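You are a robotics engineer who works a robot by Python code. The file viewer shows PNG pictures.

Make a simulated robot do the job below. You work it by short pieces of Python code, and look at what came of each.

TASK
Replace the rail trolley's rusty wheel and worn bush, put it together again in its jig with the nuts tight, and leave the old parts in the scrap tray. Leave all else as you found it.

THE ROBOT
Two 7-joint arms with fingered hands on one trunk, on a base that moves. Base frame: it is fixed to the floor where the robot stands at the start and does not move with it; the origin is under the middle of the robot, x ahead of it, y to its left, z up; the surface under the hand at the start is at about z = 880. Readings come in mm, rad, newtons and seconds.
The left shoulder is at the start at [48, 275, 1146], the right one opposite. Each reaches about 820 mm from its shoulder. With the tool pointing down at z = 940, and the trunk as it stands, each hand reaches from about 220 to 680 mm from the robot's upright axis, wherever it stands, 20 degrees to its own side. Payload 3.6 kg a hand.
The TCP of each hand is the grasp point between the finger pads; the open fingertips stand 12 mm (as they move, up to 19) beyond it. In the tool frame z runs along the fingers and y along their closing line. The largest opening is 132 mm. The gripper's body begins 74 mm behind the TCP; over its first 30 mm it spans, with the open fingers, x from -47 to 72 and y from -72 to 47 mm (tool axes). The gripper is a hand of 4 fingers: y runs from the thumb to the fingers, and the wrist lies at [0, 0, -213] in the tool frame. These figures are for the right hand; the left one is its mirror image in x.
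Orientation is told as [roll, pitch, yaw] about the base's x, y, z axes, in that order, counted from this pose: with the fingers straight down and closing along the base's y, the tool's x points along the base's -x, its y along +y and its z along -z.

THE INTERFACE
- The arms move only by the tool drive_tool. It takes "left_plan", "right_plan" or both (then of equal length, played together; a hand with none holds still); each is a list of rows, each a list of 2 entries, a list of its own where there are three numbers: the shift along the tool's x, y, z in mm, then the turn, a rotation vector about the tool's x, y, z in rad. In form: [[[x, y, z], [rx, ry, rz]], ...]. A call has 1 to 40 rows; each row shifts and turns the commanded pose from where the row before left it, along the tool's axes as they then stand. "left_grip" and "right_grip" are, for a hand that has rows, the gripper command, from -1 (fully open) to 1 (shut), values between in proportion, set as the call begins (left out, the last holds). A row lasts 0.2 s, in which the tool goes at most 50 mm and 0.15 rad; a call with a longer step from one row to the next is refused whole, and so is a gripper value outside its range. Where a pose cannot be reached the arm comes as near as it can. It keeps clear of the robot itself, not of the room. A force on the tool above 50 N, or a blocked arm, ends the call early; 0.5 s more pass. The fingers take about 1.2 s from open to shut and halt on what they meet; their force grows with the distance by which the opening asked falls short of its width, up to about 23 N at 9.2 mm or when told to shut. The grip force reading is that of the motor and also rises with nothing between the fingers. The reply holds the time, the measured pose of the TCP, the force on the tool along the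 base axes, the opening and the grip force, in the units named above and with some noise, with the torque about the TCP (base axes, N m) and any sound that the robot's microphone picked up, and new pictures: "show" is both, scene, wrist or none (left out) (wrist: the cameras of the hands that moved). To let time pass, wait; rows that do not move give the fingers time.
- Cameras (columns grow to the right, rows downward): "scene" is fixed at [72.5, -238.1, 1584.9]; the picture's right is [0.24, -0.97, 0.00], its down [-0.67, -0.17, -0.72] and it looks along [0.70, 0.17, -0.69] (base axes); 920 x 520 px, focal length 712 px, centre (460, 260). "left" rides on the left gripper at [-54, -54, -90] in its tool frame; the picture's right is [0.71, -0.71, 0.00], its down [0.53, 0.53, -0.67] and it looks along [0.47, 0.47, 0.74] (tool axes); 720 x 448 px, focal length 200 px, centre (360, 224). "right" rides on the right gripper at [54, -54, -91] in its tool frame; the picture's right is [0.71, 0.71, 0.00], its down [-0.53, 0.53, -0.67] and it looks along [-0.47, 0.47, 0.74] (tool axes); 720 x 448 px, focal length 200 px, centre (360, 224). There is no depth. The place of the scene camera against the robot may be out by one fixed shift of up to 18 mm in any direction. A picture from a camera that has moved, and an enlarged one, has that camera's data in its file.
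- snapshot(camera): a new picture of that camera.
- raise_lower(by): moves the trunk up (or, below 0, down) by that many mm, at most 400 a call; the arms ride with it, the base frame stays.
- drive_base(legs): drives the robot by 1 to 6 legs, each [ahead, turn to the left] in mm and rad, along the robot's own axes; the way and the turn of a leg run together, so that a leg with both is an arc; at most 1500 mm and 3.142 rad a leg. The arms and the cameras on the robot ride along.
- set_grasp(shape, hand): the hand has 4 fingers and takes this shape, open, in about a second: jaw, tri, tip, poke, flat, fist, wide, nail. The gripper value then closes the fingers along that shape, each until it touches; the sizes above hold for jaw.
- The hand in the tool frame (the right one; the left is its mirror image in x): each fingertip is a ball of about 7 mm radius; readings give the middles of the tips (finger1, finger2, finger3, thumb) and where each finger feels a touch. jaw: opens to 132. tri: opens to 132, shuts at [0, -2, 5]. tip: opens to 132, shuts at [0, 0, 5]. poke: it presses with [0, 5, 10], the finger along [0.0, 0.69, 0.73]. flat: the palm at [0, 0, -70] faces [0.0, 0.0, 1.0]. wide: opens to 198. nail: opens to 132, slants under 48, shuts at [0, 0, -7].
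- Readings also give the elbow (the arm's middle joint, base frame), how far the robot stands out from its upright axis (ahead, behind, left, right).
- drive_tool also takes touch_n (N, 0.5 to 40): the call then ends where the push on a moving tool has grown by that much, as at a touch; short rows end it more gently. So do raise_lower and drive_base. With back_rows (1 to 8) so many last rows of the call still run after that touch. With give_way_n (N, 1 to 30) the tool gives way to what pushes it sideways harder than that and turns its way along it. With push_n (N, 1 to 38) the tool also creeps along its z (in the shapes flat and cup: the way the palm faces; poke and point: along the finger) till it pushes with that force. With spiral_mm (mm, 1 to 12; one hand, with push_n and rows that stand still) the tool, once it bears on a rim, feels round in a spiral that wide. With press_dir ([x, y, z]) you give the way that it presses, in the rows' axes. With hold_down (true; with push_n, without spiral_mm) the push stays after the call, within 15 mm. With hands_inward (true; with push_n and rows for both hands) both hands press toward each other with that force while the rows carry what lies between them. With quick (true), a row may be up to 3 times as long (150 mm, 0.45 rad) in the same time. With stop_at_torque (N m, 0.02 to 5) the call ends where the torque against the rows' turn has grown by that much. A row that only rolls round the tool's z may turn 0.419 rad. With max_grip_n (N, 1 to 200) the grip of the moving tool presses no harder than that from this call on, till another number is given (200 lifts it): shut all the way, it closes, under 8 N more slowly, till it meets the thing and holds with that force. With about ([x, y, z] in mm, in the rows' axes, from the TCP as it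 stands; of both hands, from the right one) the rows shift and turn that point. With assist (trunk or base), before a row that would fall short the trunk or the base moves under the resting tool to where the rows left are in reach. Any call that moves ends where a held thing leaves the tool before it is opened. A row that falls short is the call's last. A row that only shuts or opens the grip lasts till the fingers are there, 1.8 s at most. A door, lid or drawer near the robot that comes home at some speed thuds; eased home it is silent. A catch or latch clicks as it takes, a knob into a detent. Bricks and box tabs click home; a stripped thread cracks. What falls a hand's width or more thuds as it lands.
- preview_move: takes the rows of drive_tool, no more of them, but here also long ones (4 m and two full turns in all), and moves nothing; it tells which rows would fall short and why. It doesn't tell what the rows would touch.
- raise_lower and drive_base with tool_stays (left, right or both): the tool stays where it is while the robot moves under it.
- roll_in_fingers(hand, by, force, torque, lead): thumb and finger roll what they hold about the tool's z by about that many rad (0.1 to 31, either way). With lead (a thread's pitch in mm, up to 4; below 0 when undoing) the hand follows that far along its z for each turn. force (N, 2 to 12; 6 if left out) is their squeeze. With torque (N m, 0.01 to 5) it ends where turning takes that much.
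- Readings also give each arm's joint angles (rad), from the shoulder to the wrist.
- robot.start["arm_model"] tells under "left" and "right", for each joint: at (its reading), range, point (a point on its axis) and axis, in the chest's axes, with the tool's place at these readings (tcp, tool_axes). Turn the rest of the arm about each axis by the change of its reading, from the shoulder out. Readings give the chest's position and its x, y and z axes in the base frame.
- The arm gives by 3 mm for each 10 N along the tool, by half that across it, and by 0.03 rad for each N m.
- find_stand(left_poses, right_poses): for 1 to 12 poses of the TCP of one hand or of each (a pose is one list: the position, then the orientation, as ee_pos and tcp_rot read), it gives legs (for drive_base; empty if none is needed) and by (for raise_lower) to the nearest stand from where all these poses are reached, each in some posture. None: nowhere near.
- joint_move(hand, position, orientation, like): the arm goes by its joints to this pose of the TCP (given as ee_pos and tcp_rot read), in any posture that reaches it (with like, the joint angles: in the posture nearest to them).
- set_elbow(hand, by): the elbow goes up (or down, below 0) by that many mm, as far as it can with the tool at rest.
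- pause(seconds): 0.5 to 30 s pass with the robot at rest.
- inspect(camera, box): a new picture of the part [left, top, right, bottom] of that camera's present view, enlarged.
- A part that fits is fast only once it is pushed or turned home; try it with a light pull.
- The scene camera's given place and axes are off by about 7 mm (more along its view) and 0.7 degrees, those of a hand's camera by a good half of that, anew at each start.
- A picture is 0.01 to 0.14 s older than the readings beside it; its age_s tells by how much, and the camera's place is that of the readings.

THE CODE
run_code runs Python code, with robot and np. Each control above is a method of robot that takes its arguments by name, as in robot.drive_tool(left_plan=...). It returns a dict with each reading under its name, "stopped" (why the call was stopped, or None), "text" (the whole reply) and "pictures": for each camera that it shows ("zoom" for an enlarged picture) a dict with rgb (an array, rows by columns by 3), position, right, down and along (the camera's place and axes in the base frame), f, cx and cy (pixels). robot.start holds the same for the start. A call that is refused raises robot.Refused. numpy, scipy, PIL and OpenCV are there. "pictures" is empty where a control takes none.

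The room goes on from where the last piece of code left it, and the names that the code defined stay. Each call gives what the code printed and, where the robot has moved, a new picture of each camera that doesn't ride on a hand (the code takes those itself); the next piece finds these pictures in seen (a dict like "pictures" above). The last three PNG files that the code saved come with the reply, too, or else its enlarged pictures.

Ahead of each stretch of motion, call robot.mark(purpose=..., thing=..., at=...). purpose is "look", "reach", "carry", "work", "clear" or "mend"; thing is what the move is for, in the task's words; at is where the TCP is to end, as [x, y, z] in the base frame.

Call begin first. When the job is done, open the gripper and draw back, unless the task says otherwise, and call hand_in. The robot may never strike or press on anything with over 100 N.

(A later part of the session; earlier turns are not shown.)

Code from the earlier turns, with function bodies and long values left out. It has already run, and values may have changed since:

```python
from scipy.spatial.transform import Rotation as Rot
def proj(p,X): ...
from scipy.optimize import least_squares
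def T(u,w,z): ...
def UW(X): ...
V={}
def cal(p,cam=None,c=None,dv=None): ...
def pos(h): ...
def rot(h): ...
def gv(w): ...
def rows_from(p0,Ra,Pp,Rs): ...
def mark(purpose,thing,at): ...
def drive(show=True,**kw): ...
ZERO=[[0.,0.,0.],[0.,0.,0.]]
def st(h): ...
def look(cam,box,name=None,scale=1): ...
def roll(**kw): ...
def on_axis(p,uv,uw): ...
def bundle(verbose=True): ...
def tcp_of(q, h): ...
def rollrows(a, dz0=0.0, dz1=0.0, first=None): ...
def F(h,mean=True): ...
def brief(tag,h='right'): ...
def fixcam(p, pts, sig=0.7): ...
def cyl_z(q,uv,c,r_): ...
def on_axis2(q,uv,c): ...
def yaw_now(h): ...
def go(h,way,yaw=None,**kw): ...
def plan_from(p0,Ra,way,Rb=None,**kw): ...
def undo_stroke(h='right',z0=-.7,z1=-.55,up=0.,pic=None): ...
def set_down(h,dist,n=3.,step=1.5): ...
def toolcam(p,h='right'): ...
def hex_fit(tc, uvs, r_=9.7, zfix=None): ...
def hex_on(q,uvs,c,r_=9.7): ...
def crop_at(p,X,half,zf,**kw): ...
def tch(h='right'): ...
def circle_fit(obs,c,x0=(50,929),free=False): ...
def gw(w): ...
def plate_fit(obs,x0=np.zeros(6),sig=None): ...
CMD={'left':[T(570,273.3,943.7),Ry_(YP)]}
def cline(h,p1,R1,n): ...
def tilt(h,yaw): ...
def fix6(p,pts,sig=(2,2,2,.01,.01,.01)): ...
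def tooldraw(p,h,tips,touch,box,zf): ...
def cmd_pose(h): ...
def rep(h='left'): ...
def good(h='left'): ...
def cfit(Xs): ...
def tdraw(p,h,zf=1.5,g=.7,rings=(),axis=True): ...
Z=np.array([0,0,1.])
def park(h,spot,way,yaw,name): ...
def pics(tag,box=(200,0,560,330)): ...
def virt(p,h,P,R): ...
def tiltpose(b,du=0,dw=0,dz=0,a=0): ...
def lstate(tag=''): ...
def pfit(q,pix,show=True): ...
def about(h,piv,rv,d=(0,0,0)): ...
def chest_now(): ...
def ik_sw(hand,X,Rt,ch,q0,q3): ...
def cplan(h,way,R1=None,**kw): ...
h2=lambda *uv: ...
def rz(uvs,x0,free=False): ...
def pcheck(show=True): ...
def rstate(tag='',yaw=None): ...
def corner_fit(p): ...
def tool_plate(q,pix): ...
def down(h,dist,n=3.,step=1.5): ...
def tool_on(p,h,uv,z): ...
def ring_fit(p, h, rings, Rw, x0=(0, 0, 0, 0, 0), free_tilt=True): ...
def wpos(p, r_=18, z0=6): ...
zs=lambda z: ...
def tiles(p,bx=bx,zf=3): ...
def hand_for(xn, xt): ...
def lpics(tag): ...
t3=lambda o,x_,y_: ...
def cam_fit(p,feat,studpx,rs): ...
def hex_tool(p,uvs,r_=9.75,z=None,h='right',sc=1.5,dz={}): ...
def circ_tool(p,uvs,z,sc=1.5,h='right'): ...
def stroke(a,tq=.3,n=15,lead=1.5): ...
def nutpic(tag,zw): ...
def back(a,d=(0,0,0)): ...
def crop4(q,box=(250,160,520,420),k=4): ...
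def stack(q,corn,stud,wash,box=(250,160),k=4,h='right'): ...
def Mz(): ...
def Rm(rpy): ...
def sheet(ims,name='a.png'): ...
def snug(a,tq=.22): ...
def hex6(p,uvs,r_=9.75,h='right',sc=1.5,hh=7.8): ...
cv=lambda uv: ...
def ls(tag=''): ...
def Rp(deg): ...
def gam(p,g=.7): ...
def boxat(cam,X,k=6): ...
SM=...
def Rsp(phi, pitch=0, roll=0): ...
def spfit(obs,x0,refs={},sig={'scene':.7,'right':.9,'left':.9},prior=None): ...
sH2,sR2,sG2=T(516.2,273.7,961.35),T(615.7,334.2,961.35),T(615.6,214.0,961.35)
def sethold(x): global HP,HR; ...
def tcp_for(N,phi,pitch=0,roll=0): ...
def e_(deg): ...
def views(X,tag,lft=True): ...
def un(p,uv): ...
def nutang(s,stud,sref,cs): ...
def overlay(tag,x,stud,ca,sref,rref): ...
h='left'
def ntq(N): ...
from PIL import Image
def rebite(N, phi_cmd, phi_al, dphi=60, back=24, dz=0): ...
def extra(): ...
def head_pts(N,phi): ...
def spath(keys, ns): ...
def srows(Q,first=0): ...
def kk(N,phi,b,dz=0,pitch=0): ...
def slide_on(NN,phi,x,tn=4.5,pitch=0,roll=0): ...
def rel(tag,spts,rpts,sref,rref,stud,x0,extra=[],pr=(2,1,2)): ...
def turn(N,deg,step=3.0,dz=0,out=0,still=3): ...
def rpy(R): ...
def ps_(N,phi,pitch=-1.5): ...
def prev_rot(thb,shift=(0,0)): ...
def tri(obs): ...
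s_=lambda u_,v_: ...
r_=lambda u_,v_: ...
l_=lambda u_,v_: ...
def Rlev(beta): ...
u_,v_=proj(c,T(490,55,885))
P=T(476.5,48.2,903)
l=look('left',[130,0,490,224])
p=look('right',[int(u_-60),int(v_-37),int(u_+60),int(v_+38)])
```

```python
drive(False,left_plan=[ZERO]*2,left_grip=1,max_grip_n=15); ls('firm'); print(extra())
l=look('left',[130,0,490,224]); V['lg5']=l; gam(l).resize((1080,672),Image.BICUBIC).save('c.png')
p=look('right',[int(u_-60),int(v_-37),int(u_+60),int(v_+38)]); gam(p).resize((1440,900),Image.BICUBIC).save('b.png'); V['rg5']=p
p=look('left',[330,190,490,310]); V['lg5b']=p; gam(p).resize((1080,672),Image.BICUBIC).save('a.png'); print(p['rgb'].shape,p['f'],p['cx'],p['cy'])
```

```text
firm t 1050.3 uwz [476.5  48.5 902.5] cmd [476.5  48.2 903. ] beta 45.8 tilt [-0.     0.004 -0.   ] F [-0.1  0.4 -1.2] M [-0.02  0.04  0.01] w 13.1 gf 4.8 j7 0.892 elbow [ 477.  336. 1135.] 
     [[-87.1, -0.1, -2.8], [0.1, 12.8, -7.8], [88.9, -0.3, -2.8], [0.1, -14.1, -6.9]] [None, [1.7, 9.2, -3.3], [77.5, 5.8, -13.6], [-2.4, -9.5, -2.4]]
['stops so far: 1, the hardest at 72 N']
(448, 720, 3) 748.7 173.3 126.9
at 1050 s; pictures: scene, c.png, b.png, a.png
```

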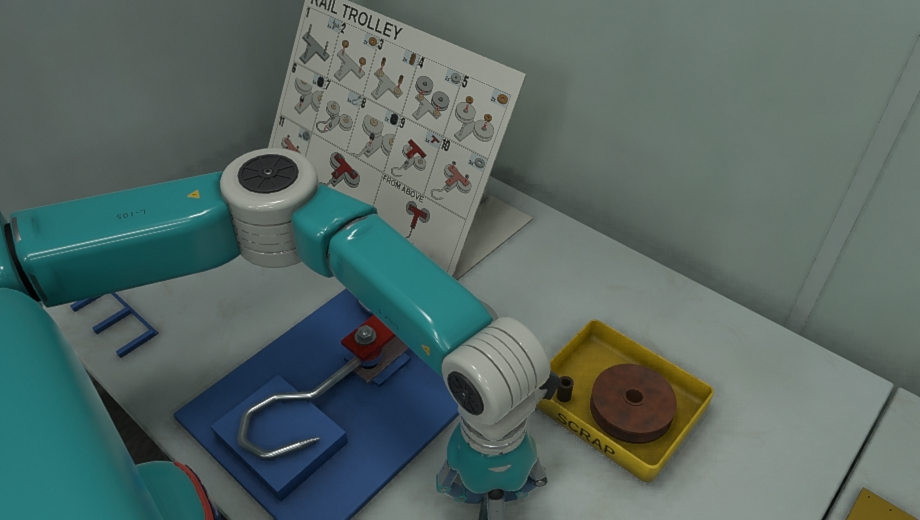

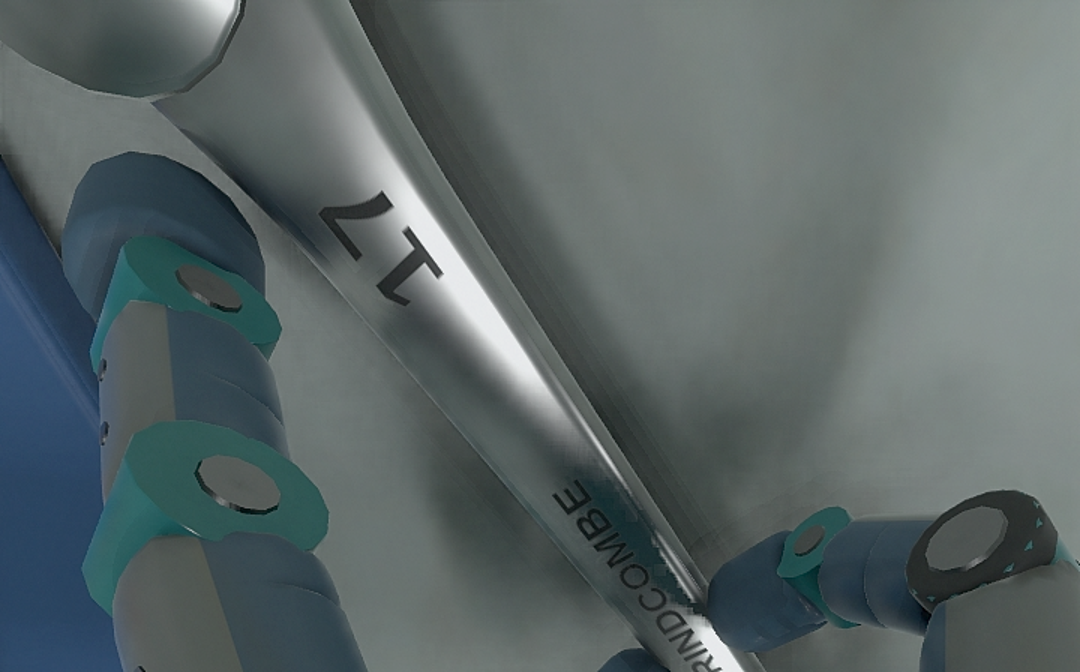

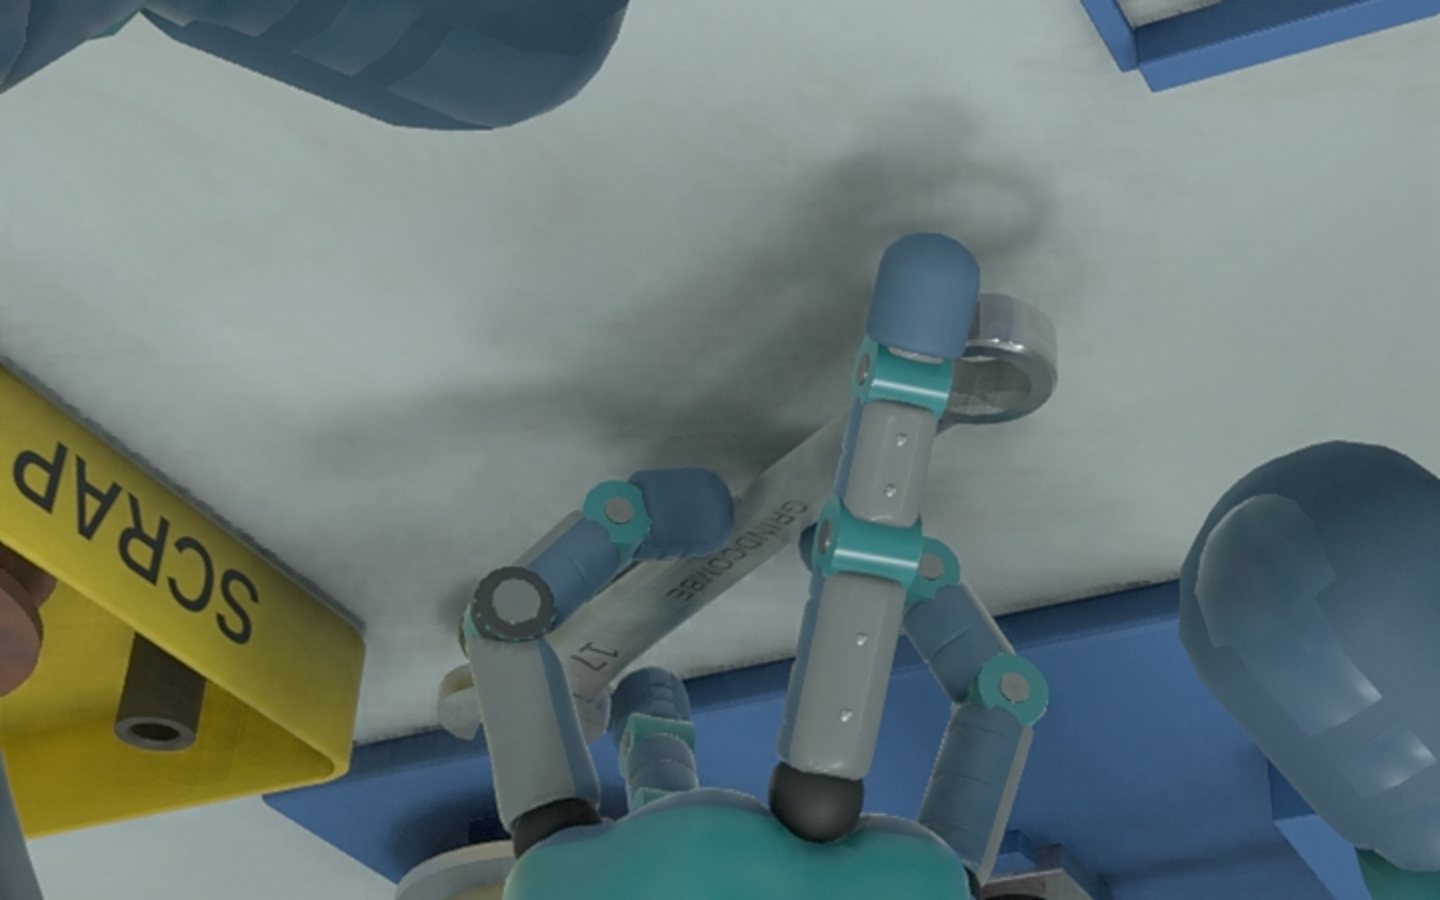

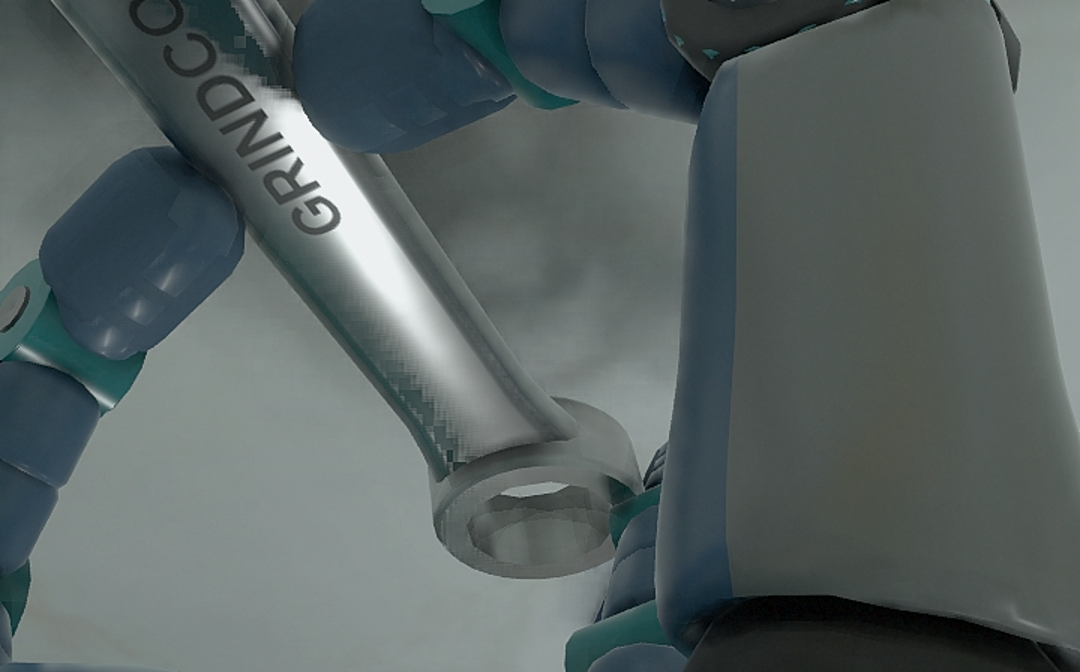

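```python
ca=nutang(V['sg0'],sG2,(508,268),[(386,221),(579,200),(701,318),(632,448),(438,472),(316,355)]); print(ca); PG=ca+225
Rl=Rlev(45.8); HR=Rl.T@Rsp(45.8+180-15.5,-2.15,0); HP=np.array([-106,-29.4,.9])
print(np.round(UW(CMD[h][0]+CMD[h][1]@HP),1))
PT,RL=-7.7,-2.1
def srows(Q,first=0):
    P0,Ra_=CMD[h]; Ps,Rs=zip(*[tcp_for(T(*q[:3]),*q[3:]) for q in Q]); Ps=list(Ps); Rs=list(Rs)
    if first:
        rv=Rot.from_matrix(Ra_.T@Rs[0]).as_rotvec()
        Ps=[P0+(Ps[0]-P0)*(i+1)/(first+1) for i in range(first)]+Ps
        Rs=[Ra_@Rot.from_rotvec(rv*(i+1)/(first+1)).as_matrix() for i in range(first)]+Rs
    return rows_from(P0,Ra_,Ps,Rs),Ps,Rs
NG=T(615.6,214,954.3)
n0=UW(CMD[h][0]+CMD[h][1]@HP)
Q=spath([[*n0,210.3,-2.15,0],[574,110,930,214,-3.5,-.5],[588,136,960,227,-6,-1.5],[605,170,963,240,-7.5,-2],[*UW(NG-e_(PG-165)*29+Z*3),PG,PT,RL]],[3,3,3,3])
rows,Ps,Rs=srows(Q)
print(robot.preview_move(left_plan=rows)['text'].split('\n')[0])
mark('carry',"spanner to the nut of the other wheel",Ps[-1])
drive(False,left_plan=rows+[ZERO]*2); CMD[h]=[Ps[-1],Rs[-1]]; ls('pre'); print(extra())
views(NG-e_(PG-165)*12,'g1')
```

```text
centre [0.06 0.09] corners [20.  20.6 18.  20.5 20.8 19.1] r [10.1  9.9  9.7  9.7  9.7  9.7]
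19.84628851192964
[571.3 104.  902.1]
every row is in reach
pre t 1053.2 uwz [563.9  86.1 969.5] cmd [564.1  86.4 968.8] beta 80.2 tilt [-0.103  0.012  0.   ] F [-0.7 -0.9 -0.8] M [ 0.04  0.01 -0.06] w 13.0 gf 5.5 j7 1.241 elbow [ 492.  388. 1165.] 
     [[-88.1, 0.2, -2.4], [0.3, 12.3, -7.4], [90.4, 0.7, -4.3], [0.2, -13.4, -7.8]] [None, [2.2, 7.8, -2.2], None, [-3.1, -9.7, -3.5]]
['stops so far: 1, the hardest at 72 N']
at 1053 s; pictures: scene, a.png, b.png, c.png
```

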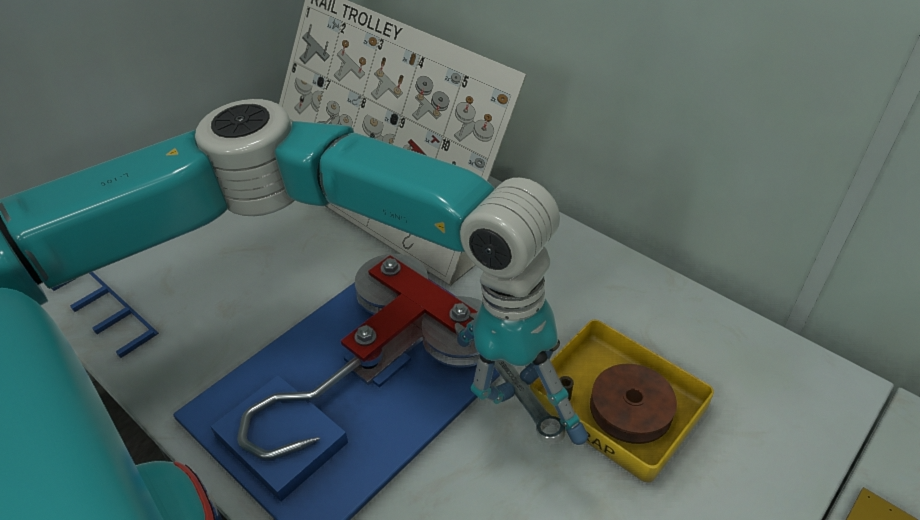

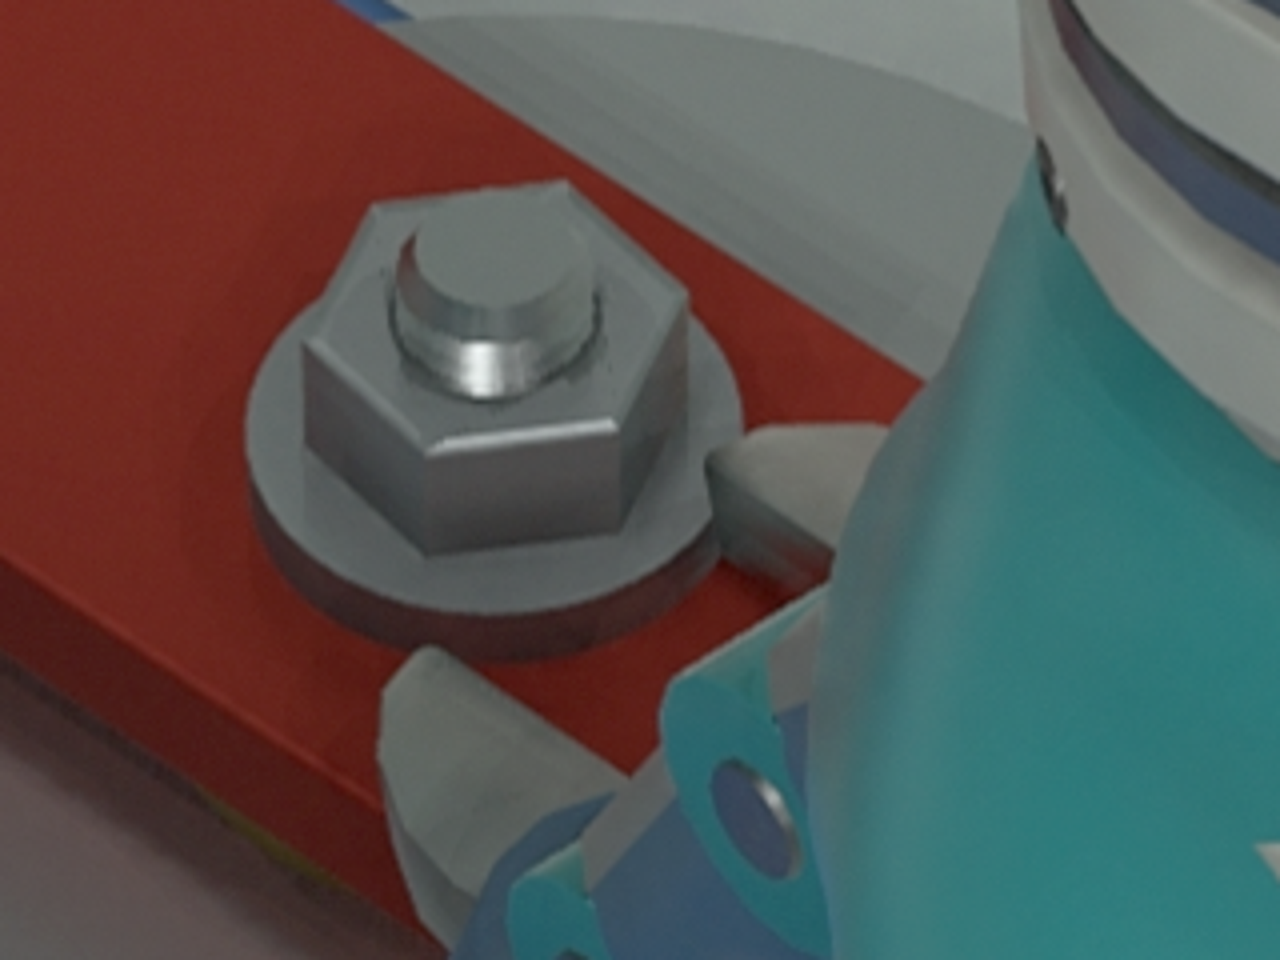

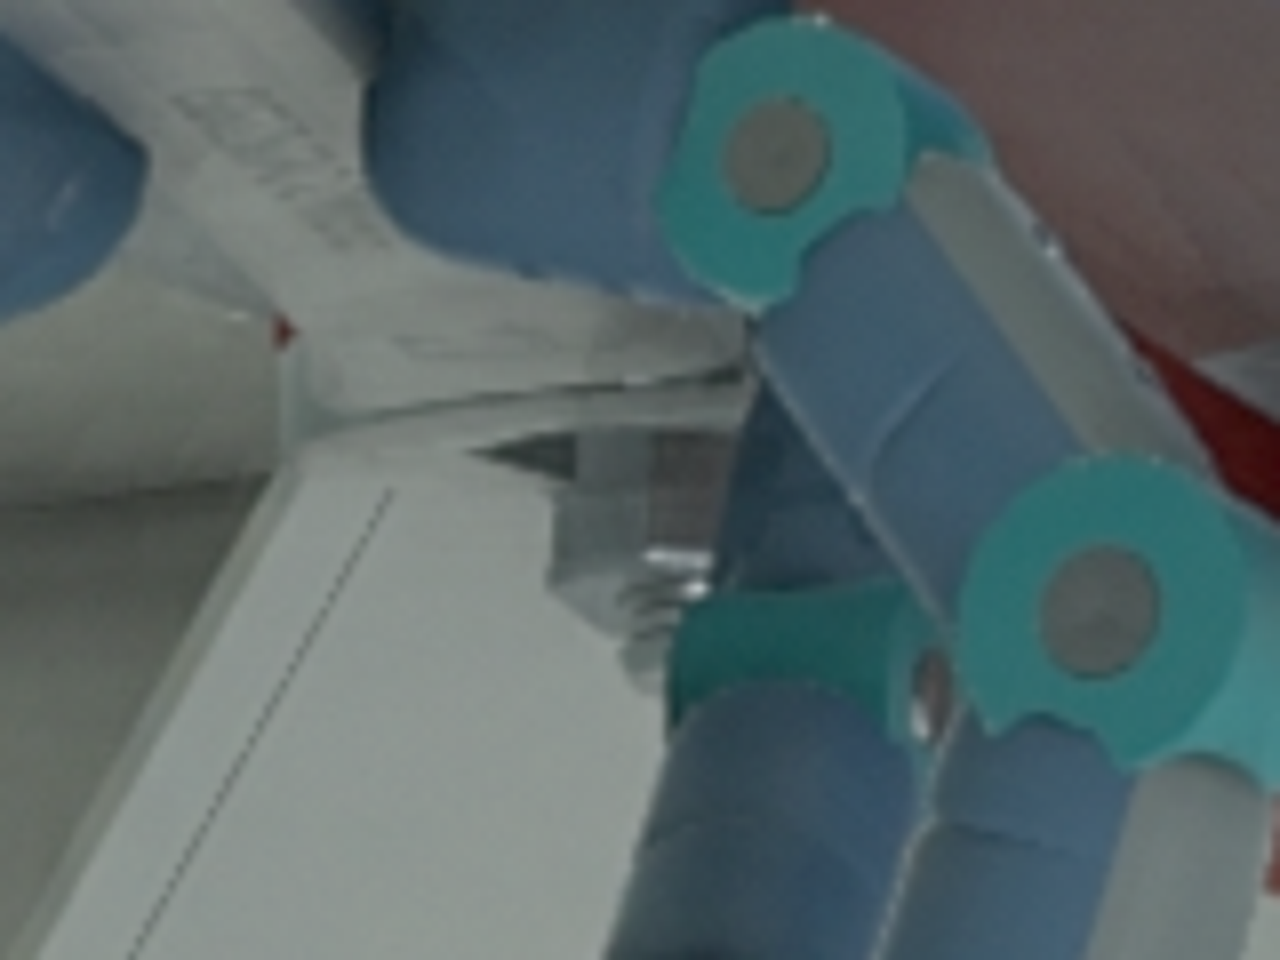

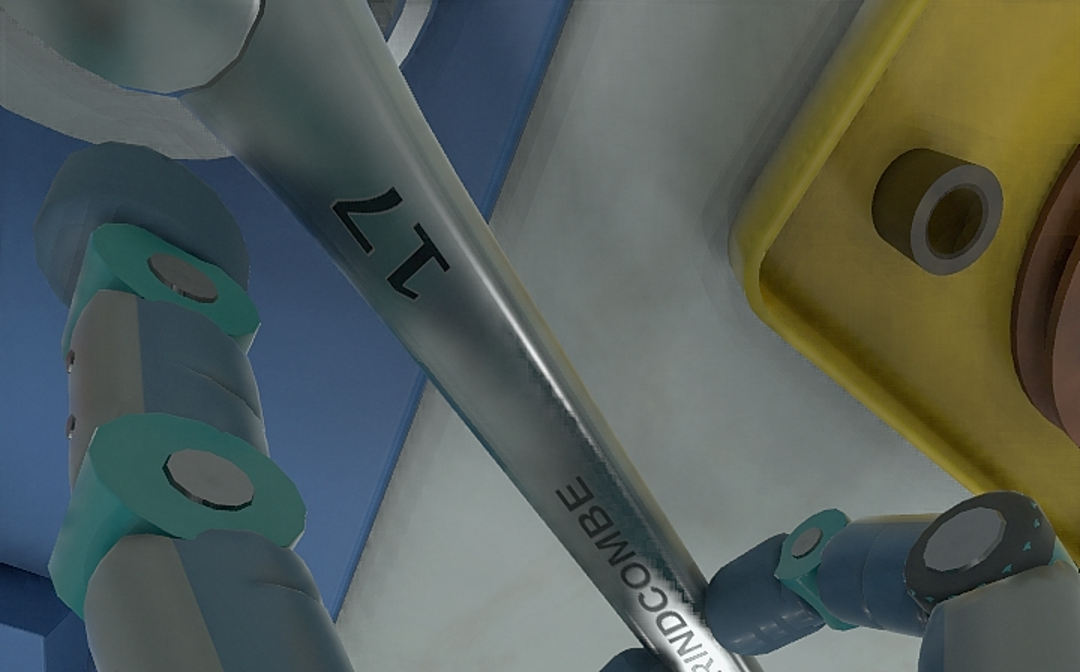

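```python
p=look('scene',[470,350,630,440]); V['sg1r']=p; gam(p).resize((1380,780),Image.BICUBIC).save('a.png')
c=cal(look('right',[0,0,720,448])); u_,v_=proj(c,T(560,80,968)); print(u_,v_)
p=look('right',[int(u_-40),int(v_-25),int(u_+40),int(v_+25)]); gam(p).resize((1440,896),Image.BICUBIC).save('b.png'); V['rg1r']=p
p=look('left',[330,190,490,310]); V['lg1r']=p; gam(p).resize((1080,672),Image.BICUBIC).save('c.png')
```

```text
323.0276329816638 284.3514256646678
at 1053 s; pictures: a.png, b.png, c.png
```

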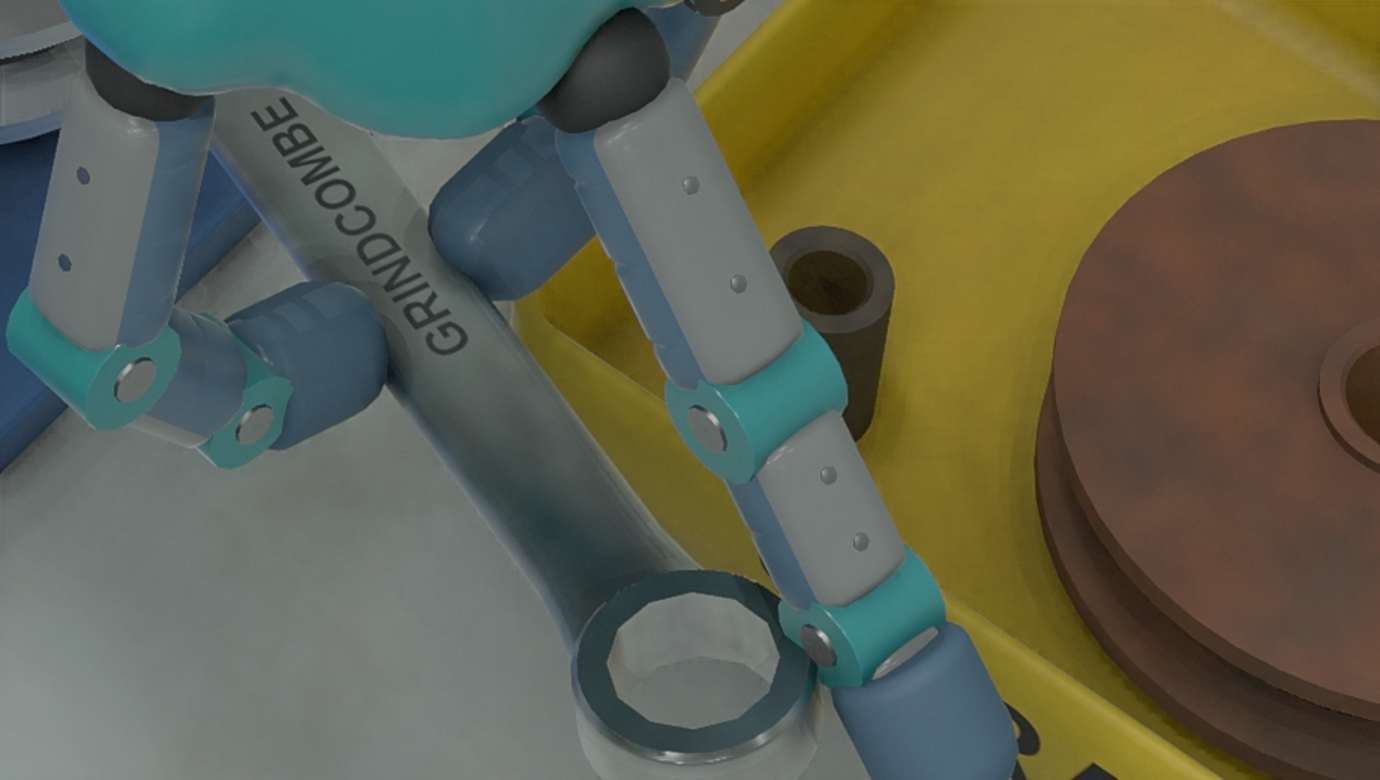

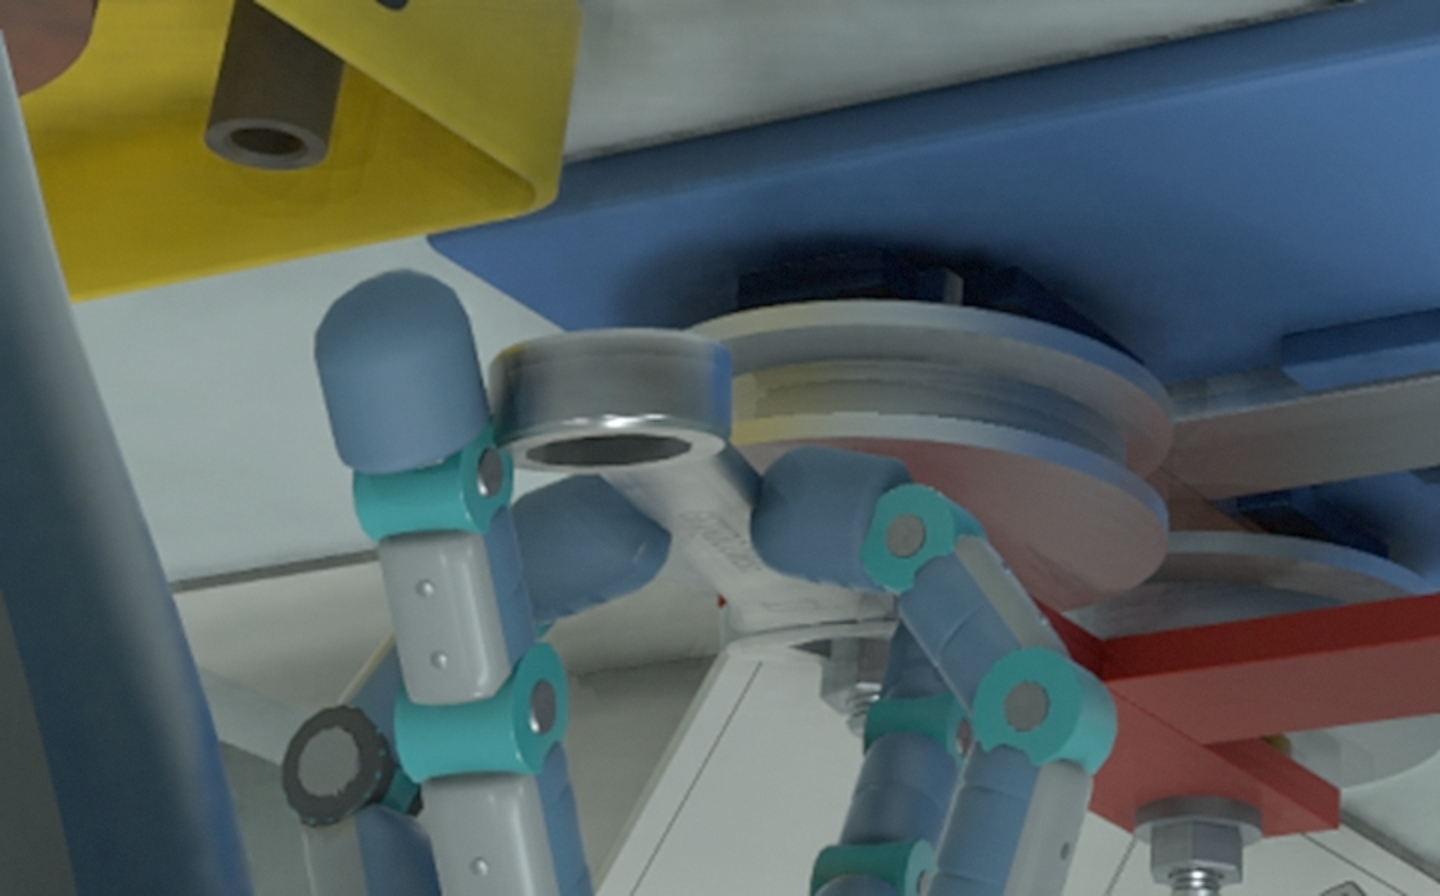

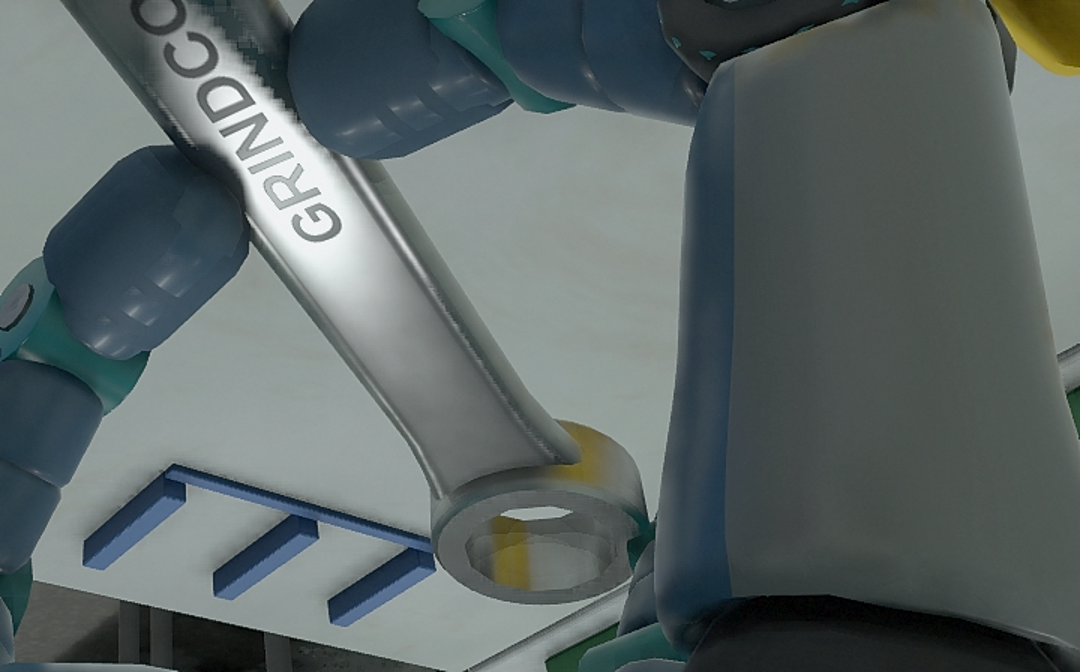

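```python
s,r=V['sg1'],V['rg1']; sref=(496,249)
rcorner=T(615.6,214,956.3)+9.81*e_(ca+300)
obs=[(s,1,{k:un(s,v) for k,v in dict(tf=(440,648),tn=(710,463),tnb=(719,555)).items()}),
     (r,1,{k:un(r,v) for k,v in dict(sn=(470,452),tn=(577,478)).items()})]
cS=cal(s); cR=cal(r)
offS=np.array(un(s,sref))-proj(cS,sG2); offR=np.array(un(r,(548,585)))-proj(cR,rcorner); print(offS,offR)
cS2=cal(V['sg1r']); cR2=cal(V['rg1r'])
ring,e=tri([(cS2,np.array((694,662))/1.5-offS*cS2['f']/cS['f']),(cR2,np.array((611,448))/2-offR*cR2['f']/cR['f'])]); print('ring',np.round(UW(ring),1),e)
Pa,Ra=pos(h),rot(h); print('ring tool',np.round(Ra.T@(ring-Pa),1))
def gfit(items,x0,ring=None,pr=(3,3,4)):
    def f(x):
        R_=Rsp(*x[3:6]); P_=T(*x[:3]); o=[]
        for c,off_,pts,sg in items:
            for k,uv in pts.items():
                X=P_+R_@SM[k]; s_=((X-c['position'])@c['along'])/c['f']; o.append((proj(c,X)+off_-np.array(uv))*s_/sg)
        if ring is not None: o.append((P_+R_@SM['ring']-ring)/1.0)
        o.append((x[3:6]-np.array(x0[3:6]))/np.array(pr)); return np.concatenate(o)
    s_=least_squares(f,x0); sd=np.sqrt(np.diag(np.linalg.pinv(s_.jac.T@s_.jac)))
    print('N',np.round(s_.x[:3],2),'ang',np.round(s_.x[3:],1),'sd',np.round(sd,2),'res',np.round(s_.fun,1)); return s_.x
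x=gfit([(cS,offS,obs[0][2],.2),(cR,offR,obs[1][2],.4)],[*UW(NG-e_(PG-165)*29),PG,-10,-2],ring)
d=T(*x[:3])-NG; print('along',d@e_(PG-165),'side',d@e_(PG-75),'z',d[2])
for k in ('tfb','tnb'): print(k,np.round(UW(T(*x[:3])+Rsp(*x[3:])@SM[k]),1))
print('in hand',np.round(Ra.T@(T(*x[:3])-Pa),1))
```

```text
[0.734 0.347] [-0.234  2.999]
ring [536.2  23.6 988.3] [array([ 0.6, -0.3]), array([ 0.5, -0.1])]
ring tool [ 67.8  16.6 -12. ]
N [607.38 189.48 951.17] ang [246.8  -9.7  -5.2] sd [0.3  0.29 0.37 0.29 0.31 0.92] res [-0.3 -0.5 -1.5 -0.2  1.5  1.6 -1.9  0.1  0.7  1.1  1.1  1.1 -0.6  0.6  0.1 -0.8]
along -25.58238283507767 side 3.772052328701989 z -3.131751682240747
tfb [600.7 203.2 945. ]
tnb [617.9 200.9 945.7]
in hand [-110.6  -25.2    7.1]
at 1053 s; pictures: none, as the robot has not moved
```

```python
sethold(x)
P,R=tcp_for(NG-e_(PG-165)*26+Z*2,PG,-8,-2.1)
mark('work',"spanner onto the nut of the other wheel",P)
Pm,Rm2=tcp_for(T(*x[:3])+Z*4-e_(PG-165)*1,x[3],x[4],x[5])
drive(False,left_plan=cline(h,Pm,Rm2,1)+cline(h,P,R,3)+[ZERO]*2); ls('line'); print(extra())
views(NG-e_(PG-165)*12,'g2')
p=look('scene',[470,350,630,440]); V['sg2r']=p; gam(p).resize((1380,780),Image.BICUBIC).save('c.png')
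```

```text
line t 1054.5 uwz [564.5  85.5 971.9] cmd [564.   86.4 970.7] beta 77.9 tilt [-0.057  0.051 -0.001] F [-0.1  0.1 -1.4] M [-0.05  0.02 -0.04] w 13.1 gf 5.3 j7 1.157 elbow [ 490.  371. 1168.] 
     [[-88.1, 0.2, -2.4], [0.3, 12.3, -7.4], [90.4, 0.7, -4.3], [0.2, -13.4, -7.8]] [None, [1.7, 8.2, -2.6], [76.2, 6.4, -19.0], [-2.9, -9.4, -3.1]]
['stops so far: 1, the hardest at 72 N']
at 1055 s; pictures: scene, a.png, b.png, c.png
```

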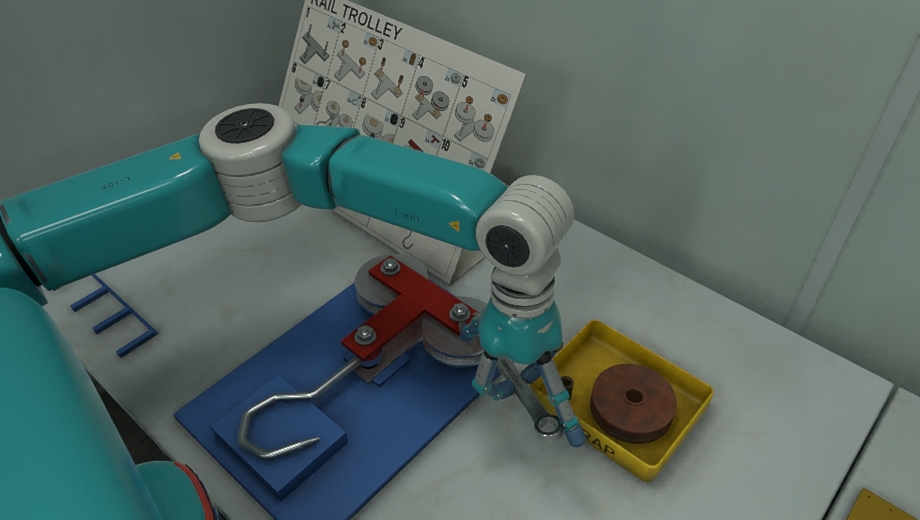

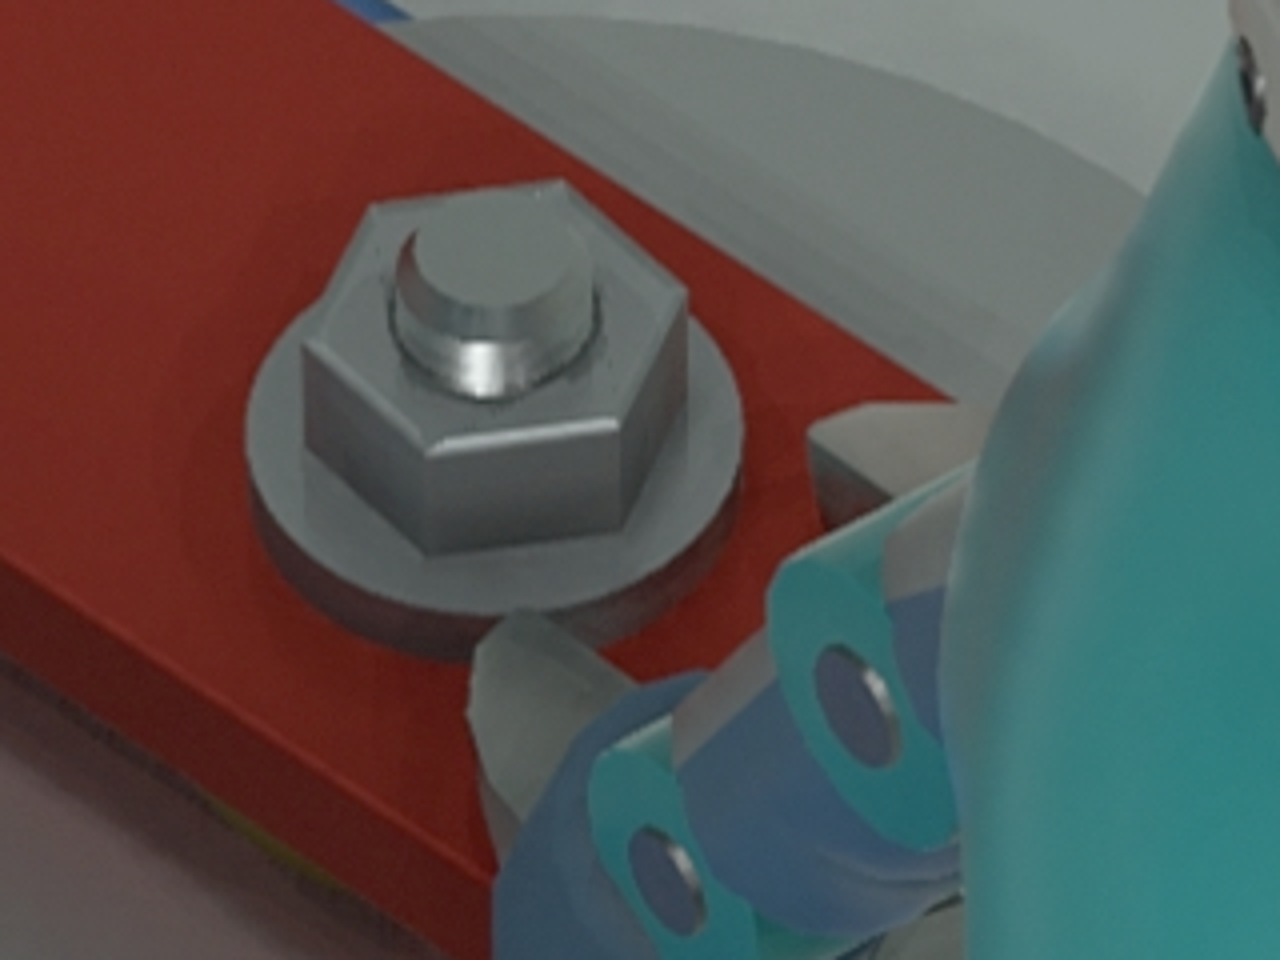

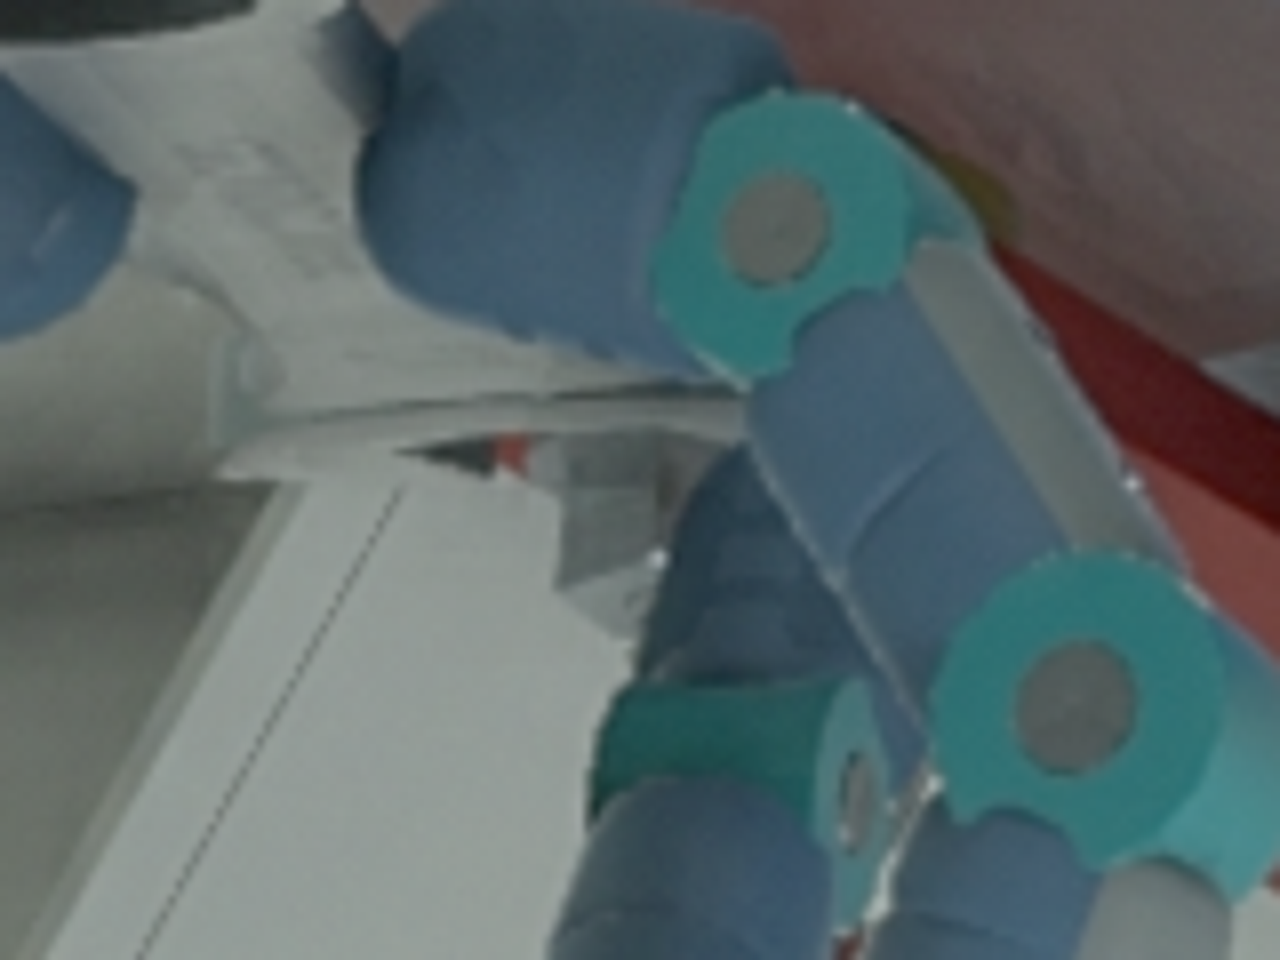

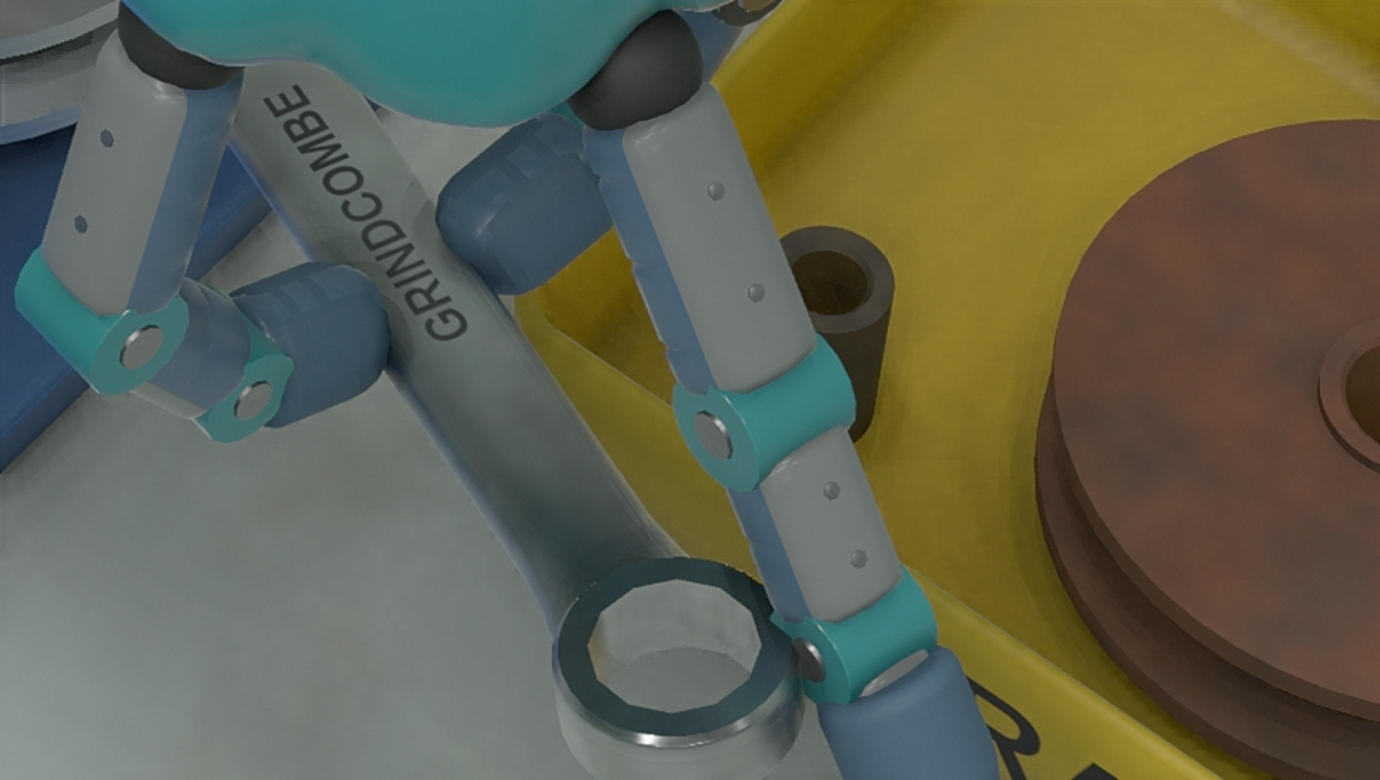

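```python
def gmeas(tag,spts,rpts,sref,rc,ringS,ringR,x0,rcb=300):
    s,r=V['s'+tag],V['r'+tag]; cS=cal(s); cR=cal(r)
    offS=np.array(un(s,sref))-proj(cS,sG2); offR=np.array(un(r,rc))-proj(cR,T(615.6,214,956.3)+9.81*e_(ca+rcb))
    ring=None
    if ringS is not None:
        cS2=cal(V['s'+tag+'r']); cR2=cal(V['r'+tag+'r'])
        ring,e=tri([(cS2,np.array(ringS)/1.5-offS*cS2['f']/cS['f']),(cR2,np.array(ringR)/2-offR*cR2['f']/cR['f'])]); print('ring',np.round(UW(ring),1),e,'tool',np.round(rot(h).T@(ring-pos(h)),1))
    x=gfit([(cS,offS,{k:un(s,v) for k,v in spts.items()},.2),(cR,offR,{k:un(r,v) for k,v in rpts.items()},.4)],x0,ring)
    d=T(*x[:3])-NG; print('along %.2f side %.2f z %.2f'%(d@e_(PG-165),d@e_(PG-75),x[2]),[ (k,np.round((T(*x[:3])+Rsp(*x[3:])@SM[k])[2],1)) for k in ('tfb','tnb')],'in hand',np.round(rot(h).T@(T(*x[:3])-pos(h)),1))
    return x
p=look('right',[int(u_-40),int(v_-25),int(u_+40),int(v_+25)]); gam(p).resize((1440,896),Image.BICUBIC).save('b.png'); V['rg2r']=p
gam(V['lg2']).resize((1080,672),Image.BICUBIC).save('c.png')
x=gmeas('g2',dict(tf=(533,610),tn=(811,438),tnb=(823,528)),dict(sn=(398,452),tn=(492,477)),(495,249),(556,588),None,None,[*UW(NG-e_(PG-165)*26),PG,-10.5,-2])
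```

```text
N [611.7  187.56 950.73] ang [243.4  -9.2  -5.9] sd [0.39 0.37 0.42 0.92 1.28 1.1 ] res [-0.5 -0.3 -0.9 -0.9  1.3  1.3 -1.2 -0.9  1.1  0.8 -0.5  0.4 -1. ]
along -26.71 side -0.82 z 950.73 [('tfb', np.float64(944.5)), ('tnb', np.float64(945.5))] in hand [-110.8  -25.3   12.9]
at 1055 s; pictures: b.png, c.png
```

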